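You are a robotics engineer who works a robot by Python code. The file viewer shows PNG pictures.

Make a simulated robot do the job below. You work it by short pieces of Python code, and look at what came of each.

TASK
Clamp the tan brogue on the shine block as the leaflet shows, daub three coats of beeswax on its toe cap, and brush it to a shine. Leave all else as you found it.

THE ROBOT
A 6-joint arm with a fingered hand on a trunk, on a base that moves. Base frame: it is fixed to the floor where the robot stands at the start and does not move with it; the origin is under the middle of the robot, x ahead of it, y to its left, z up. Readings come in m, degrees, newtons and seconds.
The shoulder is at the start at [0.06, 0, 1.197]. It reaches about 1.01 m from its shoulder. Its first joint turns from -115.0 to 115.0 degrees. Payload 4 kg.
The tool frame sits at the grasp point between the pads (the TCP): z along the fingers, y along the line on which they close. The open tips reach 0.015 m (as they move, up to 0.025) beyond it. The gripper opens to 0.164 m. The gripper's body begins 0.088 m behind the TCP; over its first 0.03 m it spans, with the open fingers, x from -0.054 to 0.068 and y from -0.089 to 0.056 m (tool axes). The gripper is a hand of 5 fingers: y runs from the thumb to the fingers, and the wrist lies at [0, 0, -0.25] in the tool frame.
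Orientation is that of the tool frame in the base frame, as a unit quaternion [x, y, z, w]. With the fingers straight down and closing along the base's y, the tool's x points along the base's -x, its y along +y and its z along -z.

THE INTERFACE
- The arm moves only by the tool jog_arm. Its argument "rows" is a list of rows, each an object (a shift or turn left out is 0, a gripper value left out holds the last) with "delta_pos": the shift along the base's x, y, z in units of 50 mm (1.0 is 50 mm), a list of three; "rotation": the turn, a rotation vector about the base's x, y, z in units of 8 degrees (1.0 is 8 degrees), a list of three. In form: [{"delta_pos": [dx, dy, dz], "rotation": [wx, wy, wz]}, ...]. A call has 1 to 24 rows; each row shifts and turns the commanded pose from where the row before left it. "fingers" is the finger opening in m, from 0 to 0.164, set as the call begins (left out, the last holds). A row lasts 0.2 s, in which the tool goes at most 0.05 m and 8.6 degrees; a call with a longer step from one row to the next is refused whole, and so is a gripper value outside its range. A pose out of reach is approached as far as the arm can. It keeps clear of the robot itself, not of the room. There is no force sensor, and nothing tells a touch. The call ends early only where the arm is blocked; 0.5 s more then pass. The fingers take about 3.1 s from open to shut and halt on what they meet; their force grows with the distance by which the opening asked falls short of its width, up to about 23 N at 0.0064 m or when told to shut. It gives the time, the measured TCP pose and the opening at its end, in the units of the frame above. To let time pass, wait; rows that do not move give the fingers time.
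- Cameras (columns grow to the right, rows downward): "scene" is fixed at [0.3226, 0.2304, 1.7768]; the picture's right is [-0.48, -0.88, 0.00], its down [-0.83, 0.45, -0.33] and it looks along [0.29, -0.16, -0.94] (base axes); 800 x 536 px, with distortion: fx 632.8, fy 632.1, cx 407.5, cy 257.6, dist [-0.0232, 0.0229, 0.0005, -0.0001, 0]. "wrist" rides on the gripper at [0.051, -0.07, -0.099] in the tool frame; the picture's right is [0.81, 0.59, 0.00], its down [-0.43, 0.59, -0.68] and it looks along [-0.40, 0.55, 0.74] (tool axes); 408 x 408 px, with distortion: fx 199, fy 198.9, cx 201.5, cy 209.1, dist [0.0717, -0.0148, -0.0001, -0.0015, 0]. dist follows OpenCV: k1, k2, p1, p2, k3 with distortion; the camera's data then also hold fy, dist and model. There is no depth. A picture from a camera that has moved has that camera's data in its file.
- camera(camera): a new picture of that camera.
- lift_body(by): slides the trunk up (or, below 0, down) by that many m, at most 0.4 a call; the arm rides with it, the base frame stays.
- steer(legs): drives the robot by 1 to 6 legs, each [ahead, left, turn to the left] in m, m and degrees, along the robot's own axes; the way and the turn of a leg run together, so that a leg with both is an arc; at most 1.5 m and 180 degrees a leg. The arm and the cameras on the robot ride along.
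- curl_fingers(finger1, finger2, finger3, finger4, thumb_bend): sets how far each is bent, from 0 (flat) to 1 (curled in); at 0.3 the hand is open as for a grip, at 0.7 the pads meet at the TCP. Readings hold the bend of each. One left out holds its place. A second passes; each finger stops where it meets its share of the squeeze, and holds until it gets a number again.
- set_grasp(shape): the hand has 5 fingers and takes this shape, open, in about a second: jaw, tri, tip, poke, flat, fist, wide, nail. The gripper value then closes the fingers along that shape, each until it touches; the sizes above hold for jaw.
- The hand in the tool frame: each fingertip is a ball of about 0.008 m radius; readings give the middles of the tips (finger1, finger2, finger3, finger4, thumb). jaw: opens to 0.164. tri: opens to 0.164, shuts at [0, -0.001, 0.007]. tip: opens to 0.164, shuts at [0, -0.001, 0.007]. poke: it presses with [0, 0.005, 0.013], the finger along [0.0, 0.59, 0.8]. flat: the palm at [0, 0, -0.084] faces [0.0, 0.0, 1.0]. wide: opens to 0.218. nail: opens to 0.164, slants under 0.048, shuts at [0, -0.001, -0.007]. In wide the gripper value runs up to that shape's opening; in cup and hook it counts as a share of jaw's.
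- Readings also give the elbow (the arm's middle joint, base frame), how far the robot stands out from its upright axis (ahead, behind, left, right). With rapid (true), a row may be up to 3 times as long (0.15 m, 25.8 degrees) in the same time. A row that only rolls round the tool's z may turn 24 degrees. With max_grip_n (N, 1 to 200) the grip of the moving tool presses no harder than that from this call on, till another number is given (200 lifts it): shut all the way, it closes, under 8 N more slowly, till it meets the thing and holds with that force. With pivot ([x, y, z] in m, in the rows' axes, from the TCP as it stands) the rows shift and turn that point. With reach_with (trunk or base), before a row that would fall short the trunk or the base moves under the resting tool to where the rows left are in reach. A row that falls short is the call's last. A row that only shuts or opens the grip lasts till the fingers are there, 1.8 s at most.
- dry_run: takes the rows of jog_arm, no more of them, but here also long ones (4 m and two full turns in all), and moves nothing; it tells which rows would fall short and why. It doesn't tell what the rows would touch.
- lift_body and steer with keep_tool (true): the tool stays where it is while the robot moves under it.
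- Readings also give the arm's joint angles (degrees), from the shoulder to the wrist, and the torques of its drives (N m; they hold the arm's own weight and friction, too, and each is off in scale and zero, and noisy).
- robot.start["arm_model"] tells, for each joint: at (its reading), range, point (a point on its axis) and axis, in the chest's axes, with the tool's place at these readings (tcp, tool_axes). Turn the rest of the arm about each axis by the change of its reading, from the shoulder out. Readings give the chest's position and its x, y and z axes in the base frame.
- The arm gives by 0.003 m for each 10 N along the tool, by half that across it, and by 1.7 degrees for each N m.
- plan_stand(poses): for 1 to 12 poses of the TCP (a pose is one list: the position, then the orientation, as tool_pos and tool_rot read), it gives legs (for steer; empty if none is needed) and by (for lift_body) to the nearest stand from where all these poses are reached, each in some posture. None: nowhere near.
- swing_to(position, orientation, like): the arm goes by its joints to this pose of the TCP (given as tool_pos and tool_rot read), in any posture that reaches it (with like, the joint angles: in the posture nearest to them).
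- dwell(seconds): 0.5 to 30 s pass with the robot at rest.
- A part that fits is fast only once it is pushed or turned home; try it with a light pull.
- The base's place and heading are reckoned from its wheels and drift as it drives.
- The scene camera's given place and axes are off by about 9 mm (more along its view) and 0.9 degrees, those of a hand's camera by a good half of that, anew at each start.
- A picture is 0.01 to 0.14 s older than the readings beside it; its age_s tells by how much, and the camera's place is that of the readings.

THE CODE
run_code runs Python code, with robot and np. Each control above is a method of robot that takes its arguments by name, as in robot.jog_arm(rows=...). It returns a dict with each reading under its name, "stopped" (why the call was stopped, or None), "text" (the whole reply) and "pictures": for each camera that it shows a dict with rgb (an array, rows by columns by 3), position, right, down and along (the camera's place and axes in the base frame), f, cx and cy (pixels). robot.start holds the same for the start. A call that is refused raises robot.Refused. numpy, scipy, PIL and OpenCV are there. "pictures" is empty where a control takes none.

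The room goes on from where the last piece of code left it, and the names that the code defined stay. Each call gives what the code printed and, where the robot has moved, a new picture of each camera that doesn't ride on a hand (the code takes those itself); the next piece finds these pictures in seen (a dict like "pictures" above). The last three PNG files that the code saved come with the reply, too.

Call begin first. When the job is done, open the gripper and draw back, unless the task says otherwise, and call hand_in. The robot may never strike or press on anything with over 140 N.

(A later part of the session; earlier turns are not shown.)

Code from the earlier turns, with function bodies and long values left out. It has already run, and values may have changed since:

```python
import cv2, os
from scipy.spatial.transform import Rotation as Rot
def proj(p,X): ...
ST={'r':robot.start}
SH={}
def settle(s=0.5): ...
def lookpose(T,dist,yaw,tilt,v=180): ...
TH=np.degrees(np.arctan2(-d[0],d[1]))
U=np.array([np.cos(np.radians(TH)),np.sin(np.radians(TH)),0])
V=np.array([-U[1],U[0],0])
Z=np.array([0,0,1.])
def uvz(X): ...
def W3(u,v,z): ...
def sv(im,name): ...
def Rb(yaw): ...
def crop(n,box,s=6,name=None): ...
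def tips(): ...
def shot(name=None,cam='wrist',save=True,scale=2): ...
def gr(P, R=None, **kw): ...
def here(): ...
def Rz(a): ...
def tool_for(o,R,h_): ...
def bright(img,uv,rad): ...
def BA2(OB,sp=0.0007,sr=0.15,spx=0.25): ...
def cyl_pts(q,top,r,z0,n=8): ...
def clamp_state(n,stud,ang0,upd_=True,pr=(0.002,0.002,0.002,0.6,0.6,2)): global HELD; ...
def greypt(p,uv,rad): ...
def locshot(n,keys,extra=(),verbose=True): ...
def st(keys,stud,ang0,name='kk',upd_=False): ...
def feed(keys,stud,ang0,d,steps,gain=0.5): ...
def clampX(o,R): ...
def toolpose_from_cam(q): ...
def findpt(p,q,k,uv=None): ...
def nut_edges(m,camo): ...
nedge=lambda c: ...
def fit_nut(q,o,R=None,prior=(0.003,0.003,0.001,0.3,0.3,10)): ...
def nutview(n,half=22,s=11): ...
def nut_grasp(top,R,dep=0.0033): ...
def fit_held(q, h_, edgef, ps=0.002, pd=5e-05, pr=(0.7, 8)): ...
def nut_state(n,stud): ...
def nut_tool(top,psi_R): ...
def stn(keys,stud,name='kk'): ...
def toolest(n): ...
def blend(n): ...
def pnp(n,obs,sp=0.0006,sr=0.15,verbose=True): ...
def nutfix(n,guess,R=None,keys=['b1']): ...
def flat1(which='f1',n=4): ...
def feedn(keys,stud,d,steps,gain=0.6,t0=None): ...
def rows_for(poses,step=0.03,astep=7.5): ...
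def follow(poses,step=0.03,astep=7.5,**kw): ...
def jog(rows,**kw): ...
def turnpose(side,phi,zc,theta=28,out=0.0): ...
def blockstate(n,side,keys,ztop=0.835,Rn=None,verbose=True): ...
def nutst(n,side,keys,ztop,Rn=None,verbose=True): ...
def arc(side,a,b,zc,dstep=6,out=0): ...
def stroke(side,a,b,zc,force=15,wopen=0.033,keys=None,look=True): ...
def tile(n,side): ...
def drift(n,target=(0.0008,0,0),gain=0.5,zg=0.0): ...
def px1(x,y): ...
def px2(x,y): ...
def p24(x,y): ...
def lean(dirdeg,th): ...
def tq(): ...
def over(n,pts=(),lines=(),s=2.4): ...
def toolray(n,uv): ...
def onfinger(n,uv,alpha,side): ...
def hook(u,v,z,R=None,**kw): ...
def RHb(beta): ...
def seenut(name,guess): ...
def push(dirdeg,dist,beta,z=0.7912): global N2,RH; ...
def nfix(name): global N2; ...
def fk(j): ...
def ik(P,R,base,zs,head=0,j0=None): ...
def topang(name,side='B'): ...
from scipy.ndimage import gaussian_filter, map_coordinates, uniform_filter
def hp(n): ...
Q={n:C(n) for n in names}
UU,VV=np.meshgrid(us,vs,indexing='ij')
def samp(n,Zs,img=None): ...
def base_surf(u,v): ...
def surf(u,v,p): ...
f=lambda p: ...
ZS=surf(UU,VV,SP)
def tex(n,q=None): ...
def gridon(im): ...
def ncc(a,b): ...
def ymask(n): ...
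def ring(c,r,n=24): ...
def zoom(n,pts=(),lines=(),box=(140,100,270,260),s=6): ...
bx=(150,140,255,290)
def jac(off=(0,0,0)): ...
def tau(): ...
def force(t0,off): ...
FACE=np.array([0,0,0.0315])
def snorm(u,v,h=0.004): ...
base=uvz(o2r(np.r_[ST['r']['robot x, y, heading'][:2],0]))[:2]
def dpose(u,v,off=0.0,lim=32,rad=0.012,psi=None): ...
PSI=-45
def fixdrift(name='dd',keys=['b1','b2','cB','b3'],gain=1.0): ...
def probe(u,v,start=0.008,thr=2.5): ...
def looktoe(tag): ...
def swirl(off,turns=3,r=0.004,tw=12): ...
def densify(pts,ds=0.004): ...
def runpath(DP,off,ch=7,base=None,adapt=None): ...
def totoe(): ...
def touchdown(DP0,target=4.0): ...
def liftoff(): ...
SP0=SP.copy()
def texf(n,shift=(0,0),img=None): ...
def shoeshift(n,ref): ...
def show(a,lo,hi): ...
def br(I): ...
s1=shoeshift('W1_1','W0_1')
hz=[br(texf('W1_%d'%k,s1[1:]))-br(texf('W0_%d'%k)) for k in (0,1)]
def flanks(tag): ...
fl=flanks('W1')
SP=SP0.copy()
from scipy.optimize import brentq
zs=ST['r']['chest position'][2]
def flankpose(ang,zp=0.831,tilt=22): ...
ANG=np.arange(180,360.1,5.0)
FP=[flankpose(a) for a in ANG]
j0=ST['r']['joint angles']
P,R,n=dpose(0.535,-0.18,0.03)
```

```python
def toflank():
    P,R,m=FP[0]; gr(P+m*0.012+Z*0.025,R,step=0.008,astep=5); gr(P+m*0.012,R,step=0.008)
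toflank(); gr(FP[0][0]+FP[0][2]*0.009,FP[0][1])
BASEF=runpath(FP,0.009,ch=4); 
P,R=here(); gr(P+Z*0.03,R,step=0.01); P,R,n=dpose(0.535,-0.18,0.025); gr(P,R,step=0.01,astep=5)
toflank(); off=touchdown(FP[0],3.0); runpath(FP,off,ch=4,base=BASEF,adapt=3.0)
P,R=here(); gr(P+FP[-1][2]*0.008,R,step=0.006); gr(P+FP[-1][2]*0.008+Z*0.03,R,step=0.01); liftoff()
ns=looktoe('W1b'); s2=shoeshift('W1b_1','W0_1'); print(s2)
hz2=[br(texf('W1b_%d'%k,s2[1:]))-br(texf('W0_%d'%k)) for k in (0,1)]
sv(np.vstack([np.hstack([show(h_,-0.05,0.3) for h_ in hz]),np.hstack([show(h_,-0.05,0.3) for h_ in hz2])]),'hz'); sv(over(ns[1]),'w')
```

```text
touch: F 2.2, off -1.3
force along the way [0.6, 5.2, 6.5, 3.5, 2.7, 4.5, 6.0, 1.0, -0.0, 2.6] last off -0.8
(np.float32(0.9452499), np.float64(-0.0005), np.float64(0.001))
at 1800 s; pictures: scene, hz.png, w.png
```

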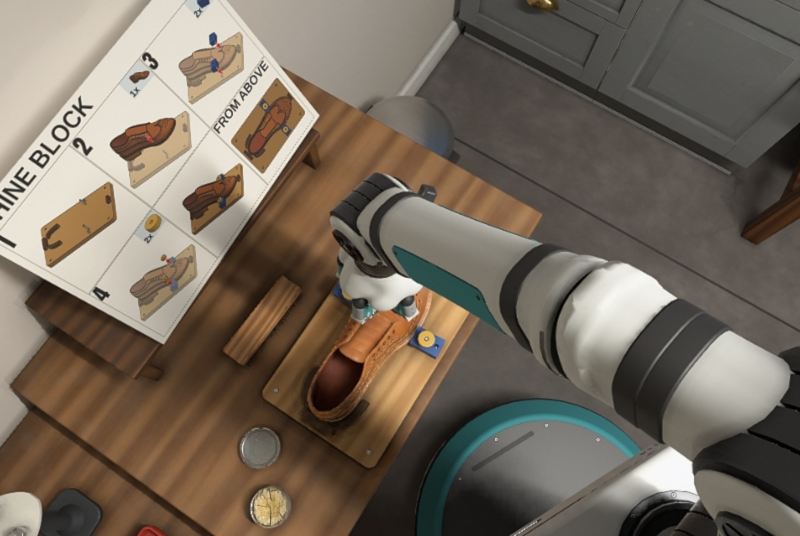

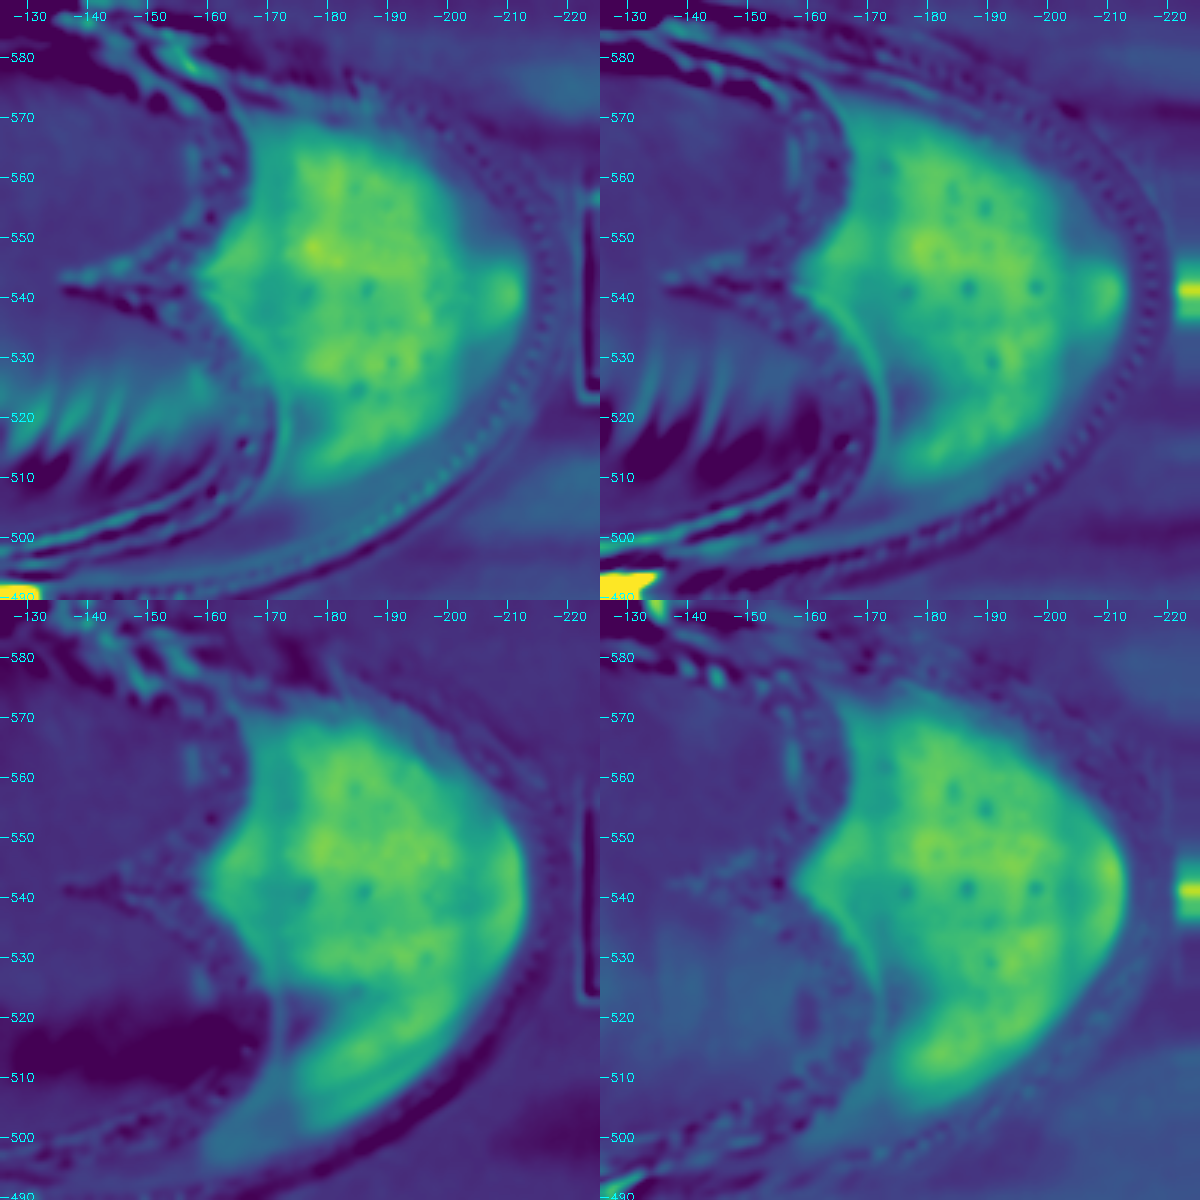

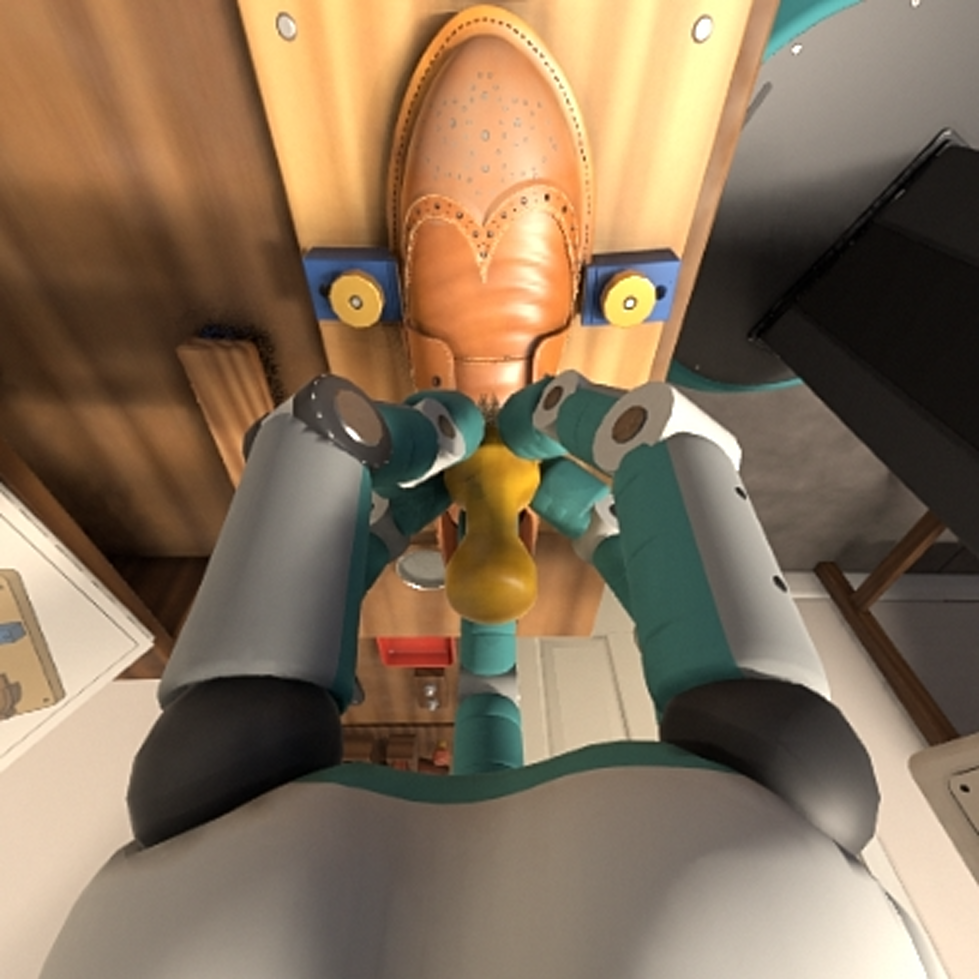

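```python
SP=SP0.copy(); SP[0]-=0.001; SP[1]+=0.001
rows2=[[(0.507,-0.160),(0.568,-0.159)],[(0.569,-0.171),(0.506,-0.172)],[(0.511,-0.184),(0.564,-0.183)],[(0.558,-0.195),(0.519,-0.195)],[(0.528,-0.203),(0.551,-0.203)]]
DP2=[dpose(u,v,lim=28) for u,v in densify([p for r in rows2 for p in r])]; print(len(DP2))
def hover():
    P,R,n=dpose(0.535,-0.18,0.03); gr(P+Z*0.04,R,step=0.03); gr(P,R,step=0.015); settle(1.5); print('drift',fixdrift(keys=['b1','b2','cB'],gain=0.6))
hover()
print(robot.dry_run(rows=rows_for([(P+m*0.008,R) for P,R,m in DP2[::4]],0.3,90))['text'][:100])
P,R,n=DP2[0]; gr(P+n*0.012,R,step=0.008,astep=5); gr(P+n*0.009,R); BASE2=runpath(DP2,0.009)
P,R,n=dpose(0.53,-0.18,0.02); gr(P,R,step=0.008,astep=5)
off=touchdown(DP2[0],4.5); runpath(DP2,off,base=BASE2,adapt=4.5); liftoff()
def hazemap(tag):
    ns=looktoe(tag); s=shoeshift(tag+'_1','W0_1'); print('shoe shift',np.round(s,4)); HZ[tag]=[br(texf('%s_%d'%(tag,k),s[1:]))-br(texf('W0_%d'%k)) for k in (0,1)]
    print('haze top',[round(float(h_[80:130,55:100].mean()),3) for h_ in HZ[tag]]); return s
HZ={'W1':hz,'W1b':hz2}; print([round(float(h_[80:130,55:100].mean()),3) for h_ in hz+hz2])
s=hazemap('W1c')
sv(np.vstack([np.hstack([show(h_,-0.05,0.4) for h_ in HZ[t]]) for t in ('W1b','W1c')]),'hz'); sv(over('W1c_1'),'w')
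```

```text
79
drift [ 1.4 -1.1 -0.2]
every row is in reach
fingertips at the last pose, as now bent (base frame): [[0.568, 0.068, 0.87], 
touch: F 6.4, off -3.2
force along the way [9.5, 8.7, 7.1, 4.1, 2.0, 4.9, 4.7, 4.1, 4.7, 4.1, 4.8, 5.0] last off -1.3
[0.206, 0.192, 0.2, 0.197]
shoe shift [ 0.9025 -0.0015  0.001 ]
haze top [0.203, 0.193]
at 1877 s; pictures: scene, hz.png, w.png
```

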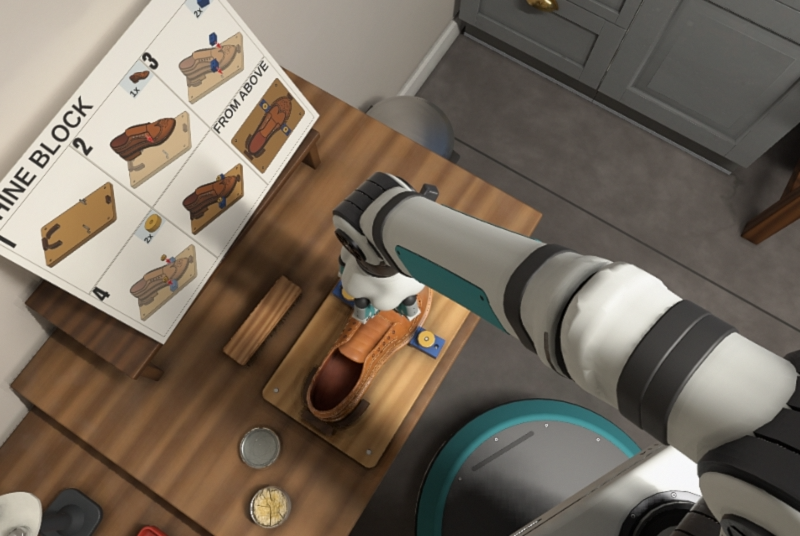

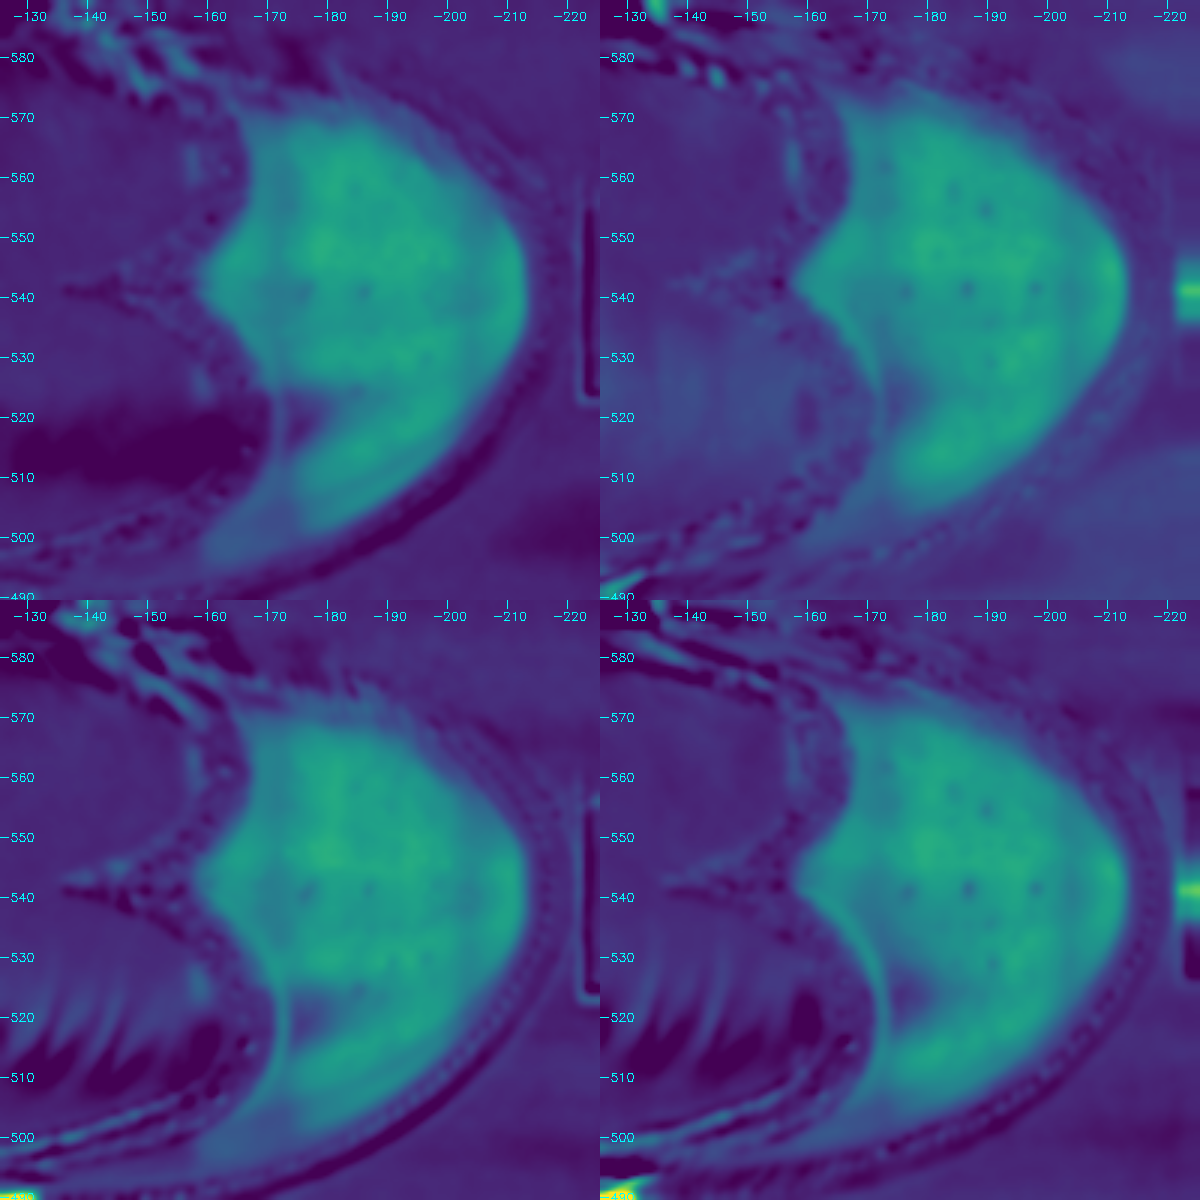

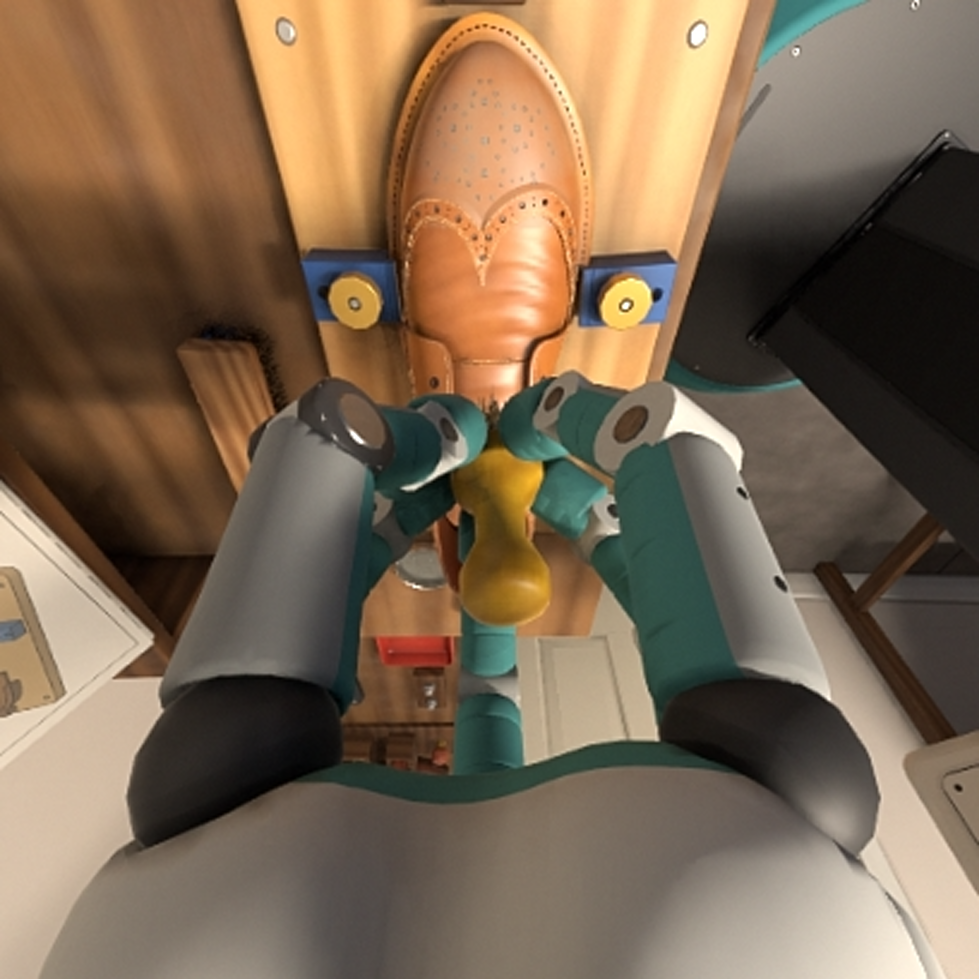

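```python
def sideviews(tag):
    out=[]
    V3=[(lookpose(W3(0.52,-0.18,0.832),0.15,-54+TH,0,v=120),'near'),(lookpose(W3(0.54,-0.20,0.832),0.15,36+TH,0,v=120),'tip')]
    for k,(P,R) in enumerate([(W3(0.52,-0.185,0.955),lean(180,14)*Rb(-54)),(W3(0.54,-0.20,0.955),lean(-90,22)*Rb(36)),(W3(0.56,-0.185,0.955),lean(0,14)*Rb(-234))]):
        if k==2: gr(W3(0.54,-0.185,0.96),Rb(-54)); gr(W3(0.54,-0.185,0.96),Rb(-144))
        P=P+R.apply([0,0,-1])*[1,1,0]*0.12-Z*0.02
        gr(P,R,step=0.03); settle(0.8); n='%s_s%d'%(tag,k); shot(n,save=False); Q[n]=locshot(n,['b1','b2','cB','cA'],verbose=False); out.append(n); print(ST['r']['joint angles'])
    gr(W3(0.54,-0.185,0.96),Rb(-144)); gr(W3(0.54,-0.185,0.96),Rb(PSI))
    return out
def capcrop(n,s=7,half=(62,45)):
    c=proj(Q[n],W3(0.538,-0.178,0.83))[0].astype(int); x0,y0=max(c[0]-half[0],0),max(c[1]-half[1],0); im=SH[n]['rgb'][y0:y0+2*half[1],x0:x0+2*half[0]]
    a=cv2.resize(im,None,fx=s,fy=s,interpolation=cv2.INTER_CUBIC); f=gaussian_filter(im[...,2].astype(float),0.7)/gaussian_filter(im[...,0].astype(float)+1,0.7)
    b=cv2.applyColorMap(np.clip((cv2.resize(f,None,fx=s,fy=s,interpolation=cv2.INTER_CUBIC)-0.15)/0.55*255,0,255).astype(np.uint8),cv2.COLORMAP_VIRIDIS)[...,::-1]
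    return np.vstack([a,b])
sn=sideviews('W1c'); sv(np.hstack([capcrop(n,5) for n in sn]),'w')
```

```text
[-2.2, 11.0, 0.0, 133.3, 15.1, 23.0, -74.7]
[7.0, 33.8, 0.0, 99.4, 20.3, 61.7, -172.1]
[-11.7, 37.0, 0.0, 92.1, -3.9, 64.8, 129.9]
at 1904 s; pictures: scene, w.png
```

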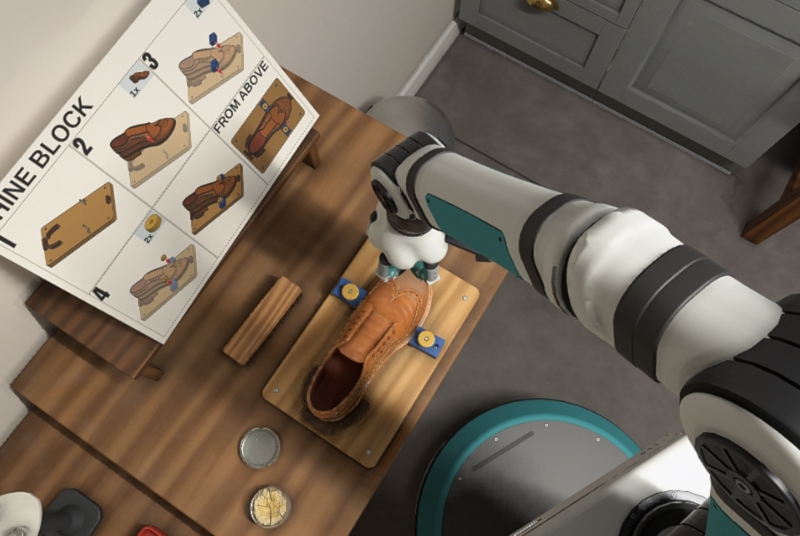

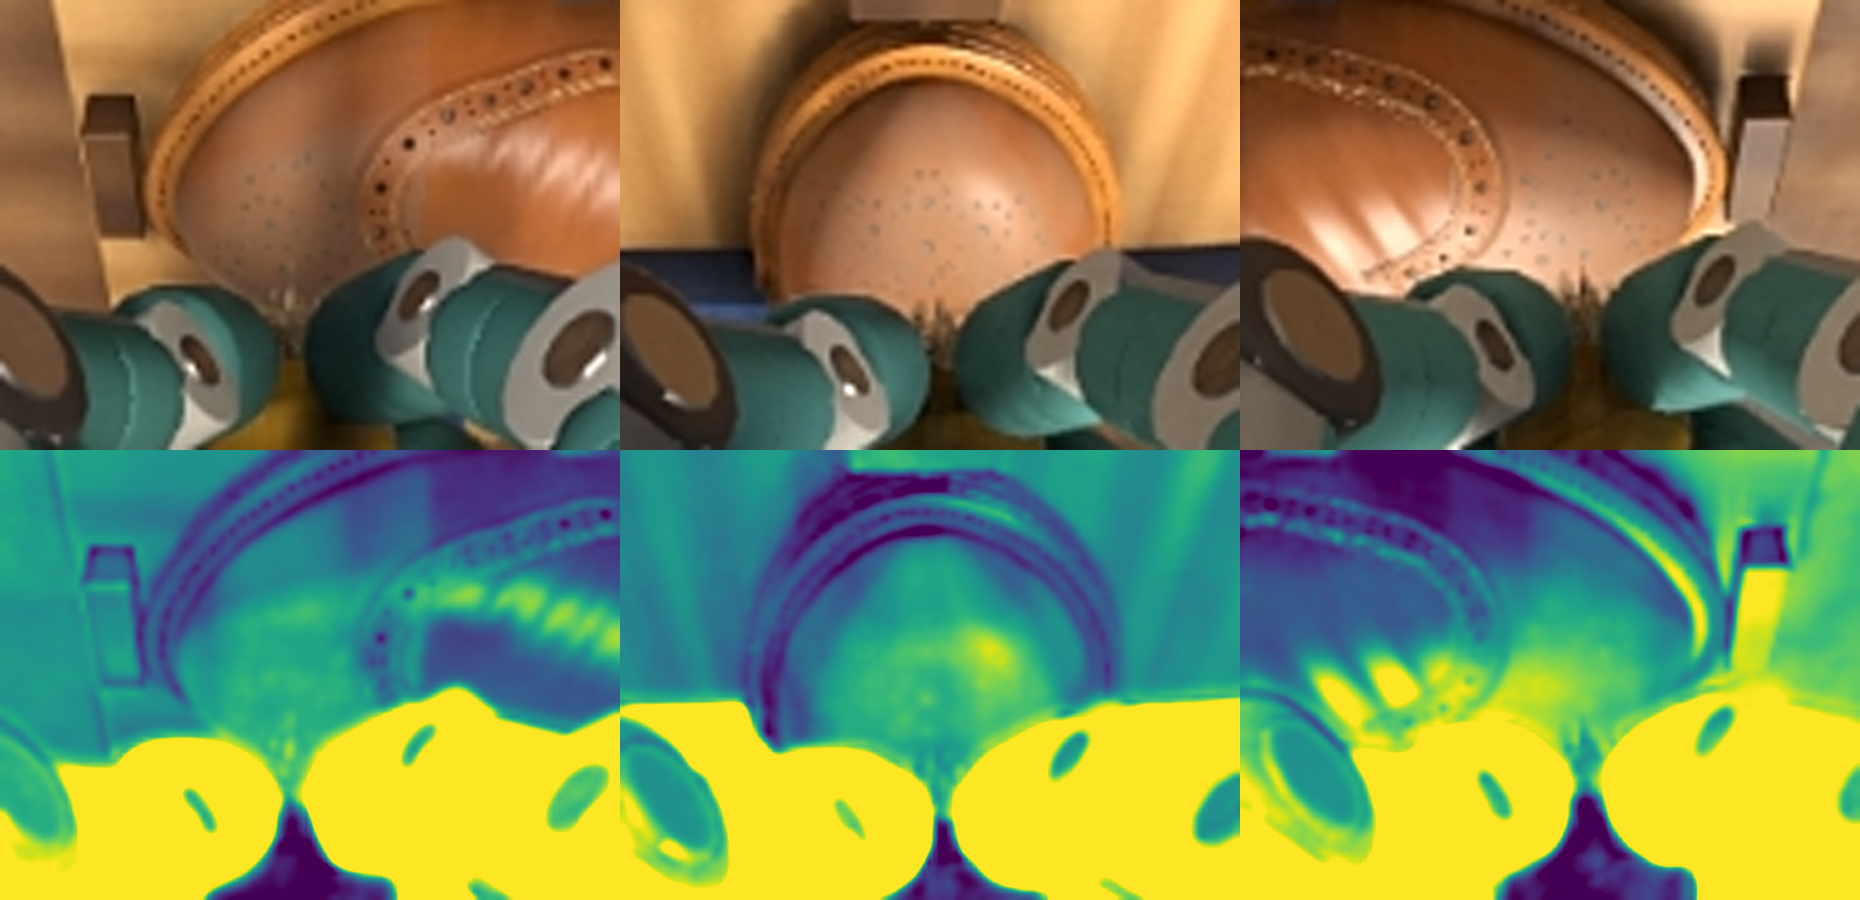

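```python
def runpath(DP,off,ch=7,base=None,adapt=None,lo=-0.004):
    ts=[]; log=[]; offs=[]
    for k,i in enumerate(range(0,len(DP),ch)):
        seg=DP[i:i+ch]; r=follow([(P+n*off,R) for P,R,n in seg],step=0.007,astep=5); ts.append(tau())
        if r['stopped']: print('STOPPED',r['stopped']); break
        if base is not None:
            F=force(base[k],FACE); Fn=float(F@uvz(seg[-1][2])); log.append(round(Fn,1)); offs.append(round(off*1000,1))
            if adapt: off=float(np.clip(off+np.clip((Fn-adapt)/2500*0.5,-0.001,0.0015),lo,0.003))
    if base is not None: print('force along the way',log,'\n  offsets',offs)
    return ts
def touchdown(DP0,target=4.0,lo=-0.005):
    P,R,n=DP0; gr(P+n*0.012,R,step=0.008,astep=5); t1=tau(); gr(P+n*0.007,R,step=0.004); t0=(t1+tau())/2; off=0.005
    while off>lo:
        off-=0.0012; gr(P+n*off,R,step=0.004); Fn=force(t0,FACE)@uvz(n)
        if Fn>target-1.5: break
    off=off+np.clip((Fn-target)/2500,-0.0005,0.003); print('touch: F %.1f, off %.1f'%(Fn,off*1000)); return off
SP=SP0.copy(); SP[0]-=0.0015; SP[1]+=0.001
ANG2=np.arange(172,368.1,4.9); FP2=[flankpose(a,zp=0.824,tilt=20) for a in ANG2]
for k in (0,10,20,30,40): print(ANG2[k],uvz(FP2[k][0]+FP2[k][1].apply(FACE)).round(4),uvz(FP2[k][2]).round(2),np.round(ik(FP2[k][0],FP2[k][1],base,zs,0.6,[0,35,0,110,30,40,-100])[0]))
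hover()
def toflank(FP):
    P,R,m=FP[0]; gr(P+m*0.012+Z*0.035,R,step=0.008,astep=5); gr(P+m*0.012,R,step=0.008)
def offflank(FP):
    P,R=here(); gr(P+FP[-1][2]*0.008,R,step=0.006); gr(P+FP[-1][2]*0.008+Z*0.035,R,step=0.01); P,R,n=dpose(0.535,-0.18,0.025); gr(P,R,step=0.01,astep=5)
toflank(FP2); gr(FP2[0][0]+FP2[0][2]*0.008,FP2[0][1]); BASEF2=runpath(FP2,0.008,ch=3); print(np.round(BASEF2,1)[:,1].tolist()); offflank(FP2)
toflank(FP2); off=touchdown(FP2[0],4.0,lo=-0.007); runpath(FP2,off,ch=3,base=BASEF2,adapt=4.0,lo=-0.007); offflank(FP2); P,R=here(); gr(P+Z*0.06,R)
sn2=sideviews('W1d'); sv(np.hstack([capcrop(n,5) for n in sn2]),'w')
```

```text
172.0 [ 0.481  -0.1583  0.8202] [-0.96 -0.04  0.29] [   2.   23.    0.  137.   67.   17. -139.]
221.00000000000006 [ 0.4974 -0.1978  0.82  ] [-0.73 -0.63  0.27] [   8.   31.    0.  122.   39.   33. -115.]
270.0000000000001 [ 0.5355 -0.223   0.8199] [-0.06 -0.99  0.15] [  6.  41.   0. 102.  22.  50. -96.]
319.00000000000017 [ 0.5758 -0.1981  0.82  ] [ 0.74 -0.61  0.28] [ -3.  49.   0.  87.  10.  63. -76.]
368.0000000000002 [ 0.5909 -0.1579  0.8202] [0.96 0.01 0.29] [-12.  51.   0.  83.   1.  66. -62.]
drift [-0.6  0.1  0.5]
[-10.6, -11.6, -12.2, -12.8, -13.8, -14.6, -15.8, -16.4, -17.0, -17.5, -17.6, -17.9, -18.2, -17.5]
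touch: F 2.8, off -1.5
force along the way [6.1, -1.2, 2.0, 6.1, 6.0, 8.3, 3.6, 5.5, 4.3, 0.1, 0.9, 0.3, 1.2, 2.7] 
  offsets [np.float64(-1.5), -1.1, -2.1, -2.5, -2.0, -1.6, -0.8, -0.8, -0.5, -0.5, -1.2, -1.9, -2.6, -3.2]
[-2.4, 11.6, 0.0, 132.6, 15.3, 23.7, -74.9]
[7.0, 33.7, 0.0, 99.3, 20.5, 61.6, -172.3]
[-11.8, 37.6, 0.0, 91.1, -3.9, 65.4, 130.0]
at 2001 s; pictures: scene, w.png
```

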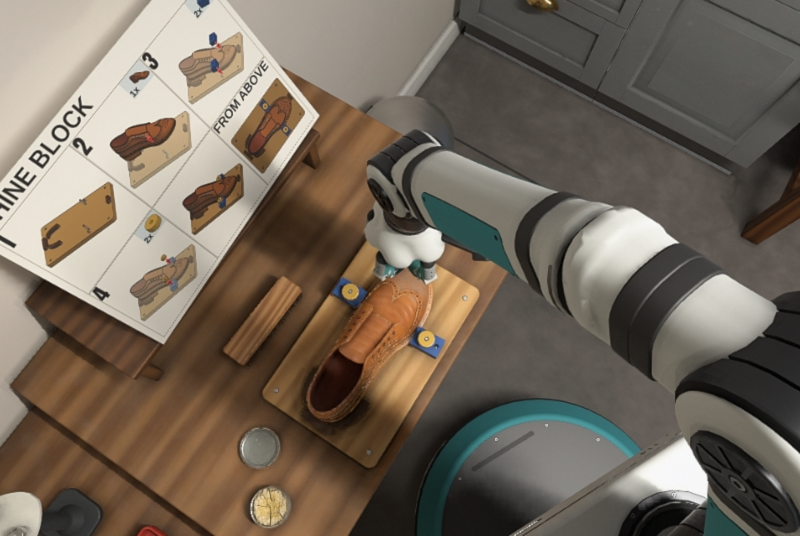

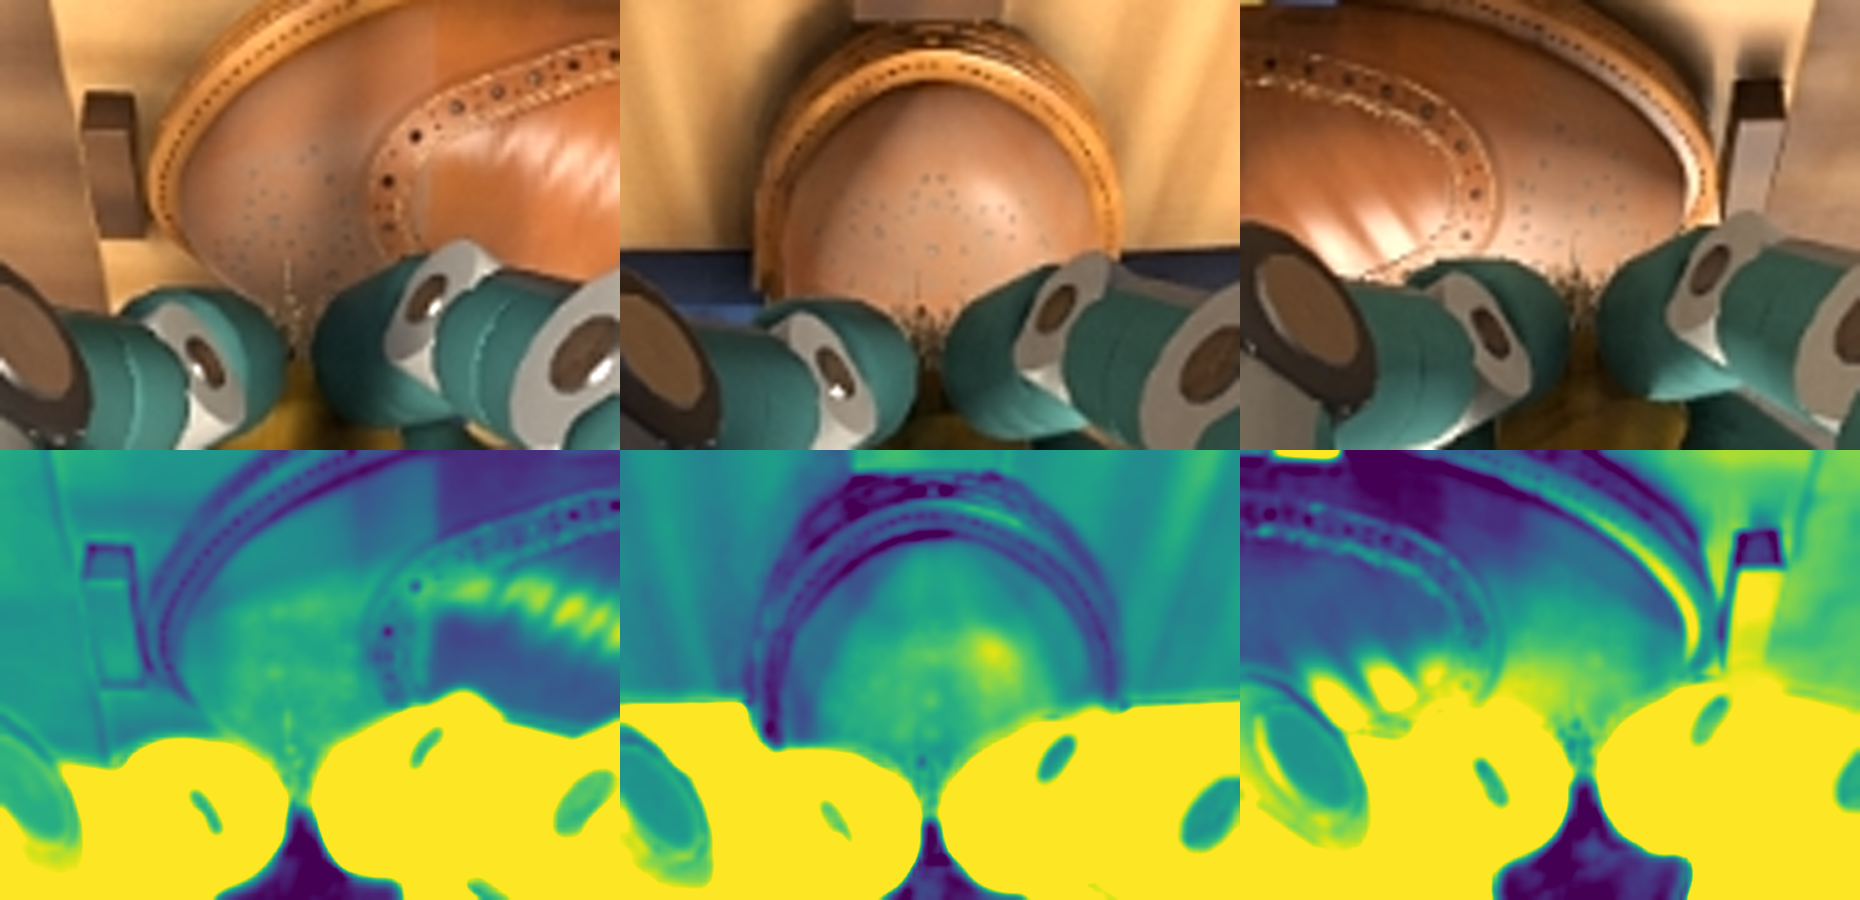

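```python
shot('G1',save=False); print(ST['r']['bend'],tips().round(4).tolist())
sv(np.hstack([zoom(n,box=bx) for n in ('W0_1','W1c_1','G1')]),'w')
s=hazemap('W1d')
sv(np.vstack([np.hstack([show(h_,-0.05,0.3) for h_ in HZ[t]]) for t in ('W1c','W1d')]),'hz')
```

```text
[0.66, 0.66, 0.65, 0.66, 0.65] [[0.0167, -0.0063, 0.0052], [0.0106, 0.0149, 0.0054], [-0.0113, 0.0165, 0.0057], [-0.0172, -0.0047, 0.0062], [0.0003, -0.016, 0.0053]]
shoe shift [ 0.9187 -0.0025  0.002 ]
haze top [0.202, 0.195]
at 2005 s; pictures: scene, w.png, hz.png
```

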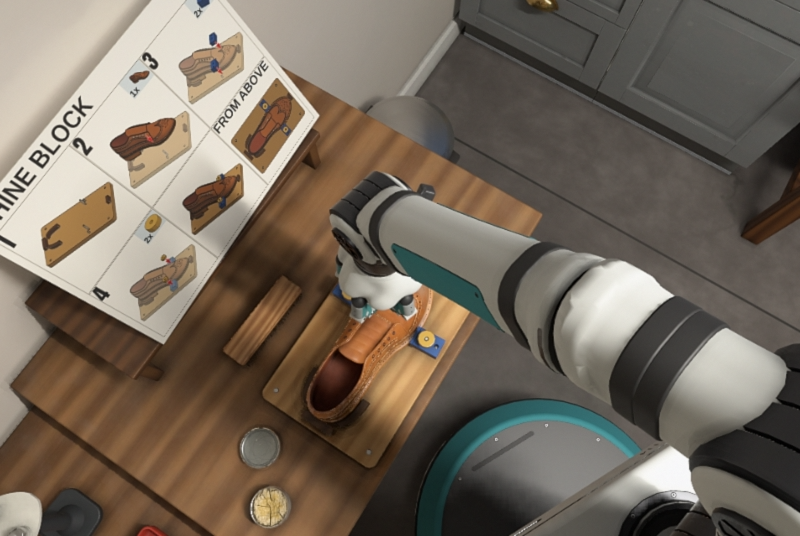

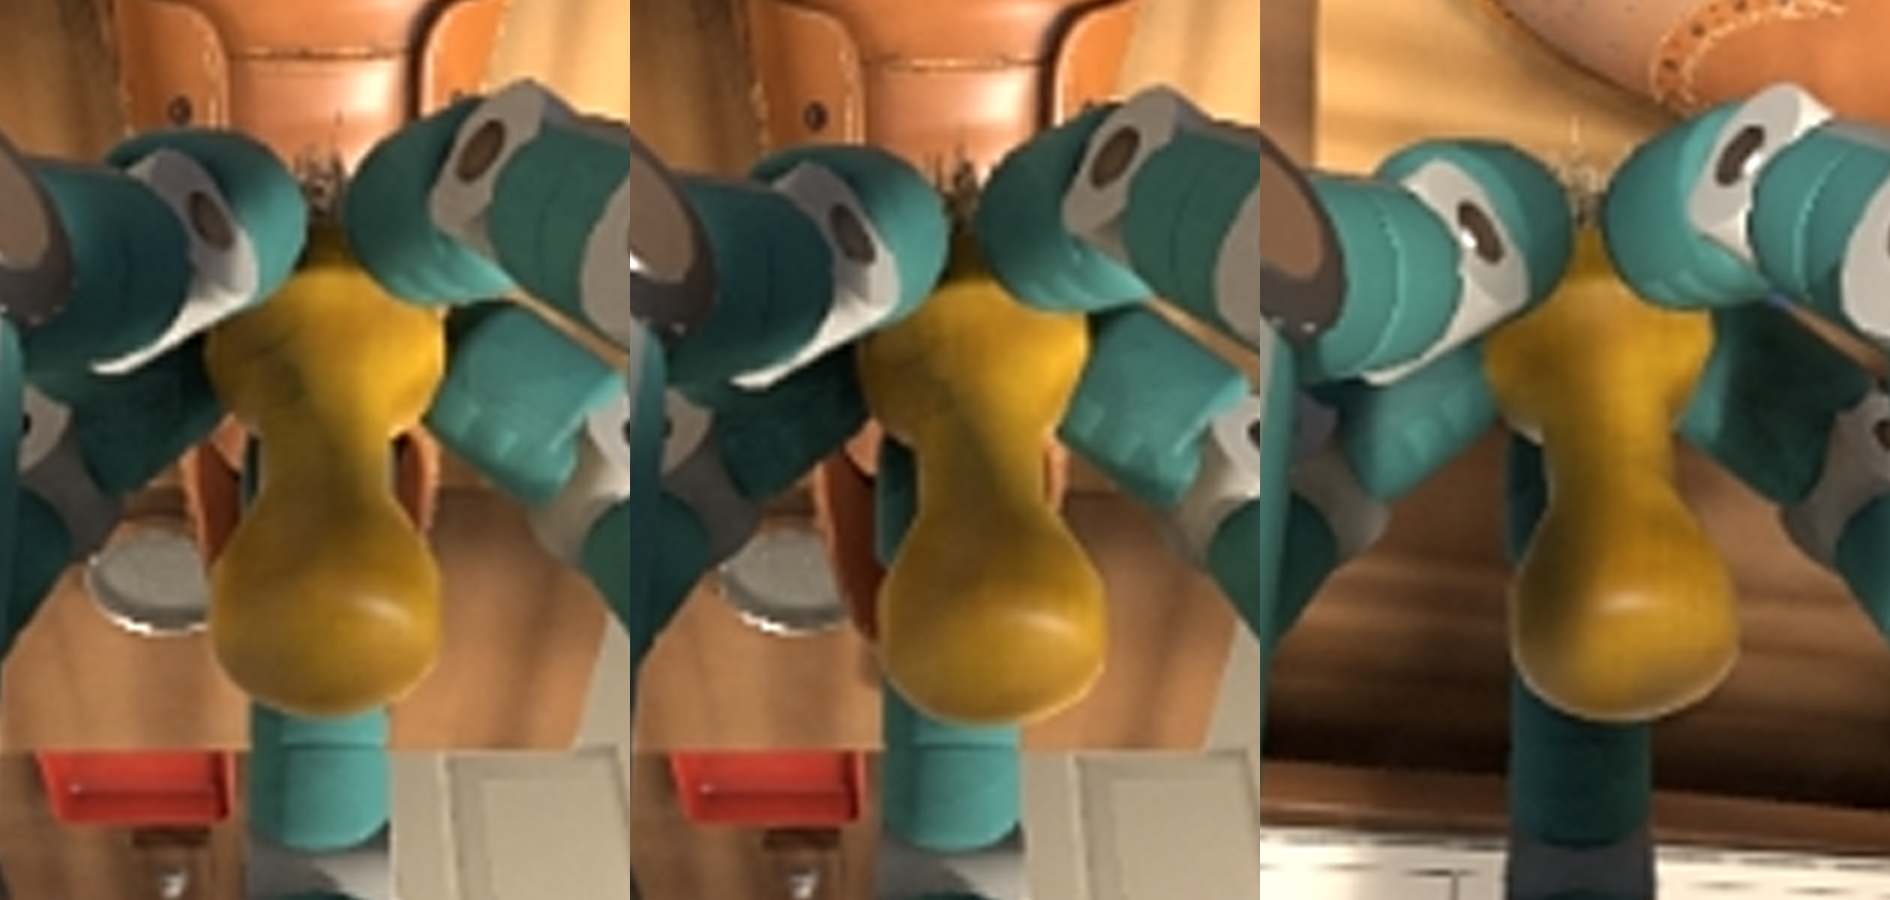

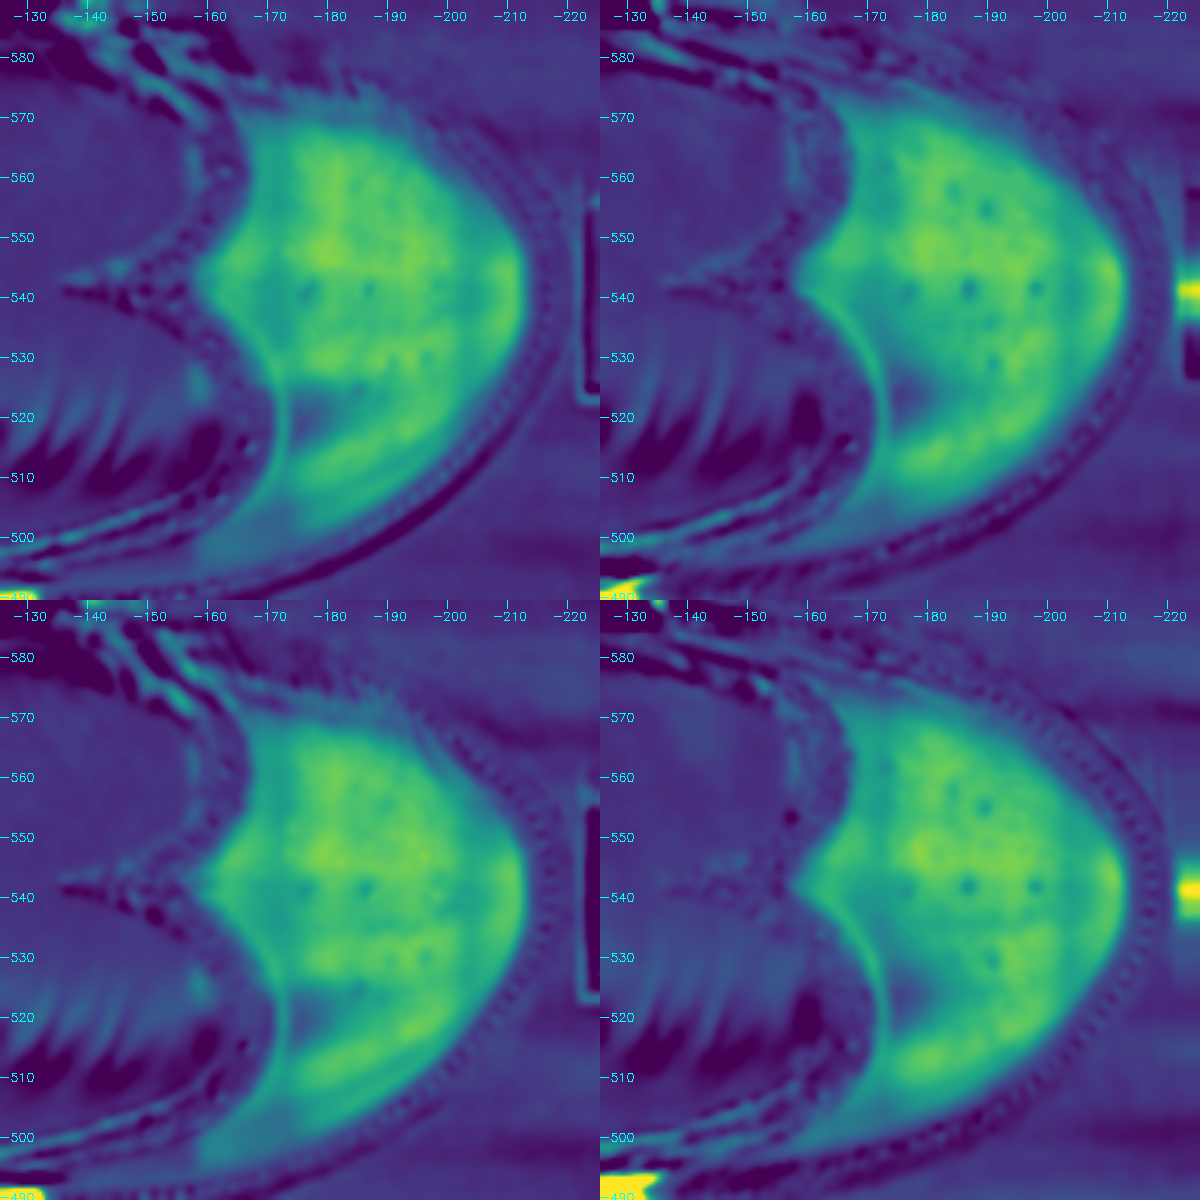

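```python
def flankrun(i0,i1,target=5.0,FPs=None,BASEs=None):
    FPs=FP2 if FPs is None else FPs; BASEs=BASEF2 if BASEs is None else BASEs
    seg=FPs[3*i0:3*i1]; toflank(seg); off=touchdown(seg[0],target,lo=-0.008); runpath(seg,off,ch=3,base=BASEs[i0:i1],adapt=target,lo=-0.008); offflank(seg)
hover(); flankrun(9,14); flankrun(0,3)
P,R=here(); gr(P+Z*0.06,R)
sn3=sideviews('W1e'); sv(np.hstack([capcrop(n,5) for n in sn3]),'w')
```

```text
drift [ 3.2  0.9 -0.6]
touch: F 4.4, off -1.2
force along the way [3.4, 0.9, 0.8, -0.3, 3.4] 
  offsets [np.float64(-1.2), -1.6, -2.4, -3.2, -4.2]
touch: F 7.0, off -1.4
force along the way [1.2, -2.0, 2.4] 
  offsets [np.float64(-1.4), -2.2, -3.2]
[-2.5, 11.3, 0.0, 132.5, 14.9, 23.9, -74.3]
[7.0, 33.7, 0.0, 99.4, 20.7, 61.8, -172.4]
[-11.9, 37.1, 0.0, 91.6, -4.2, 65.3, 130.4]
at 2082 s; pictures: scene, w.png
```

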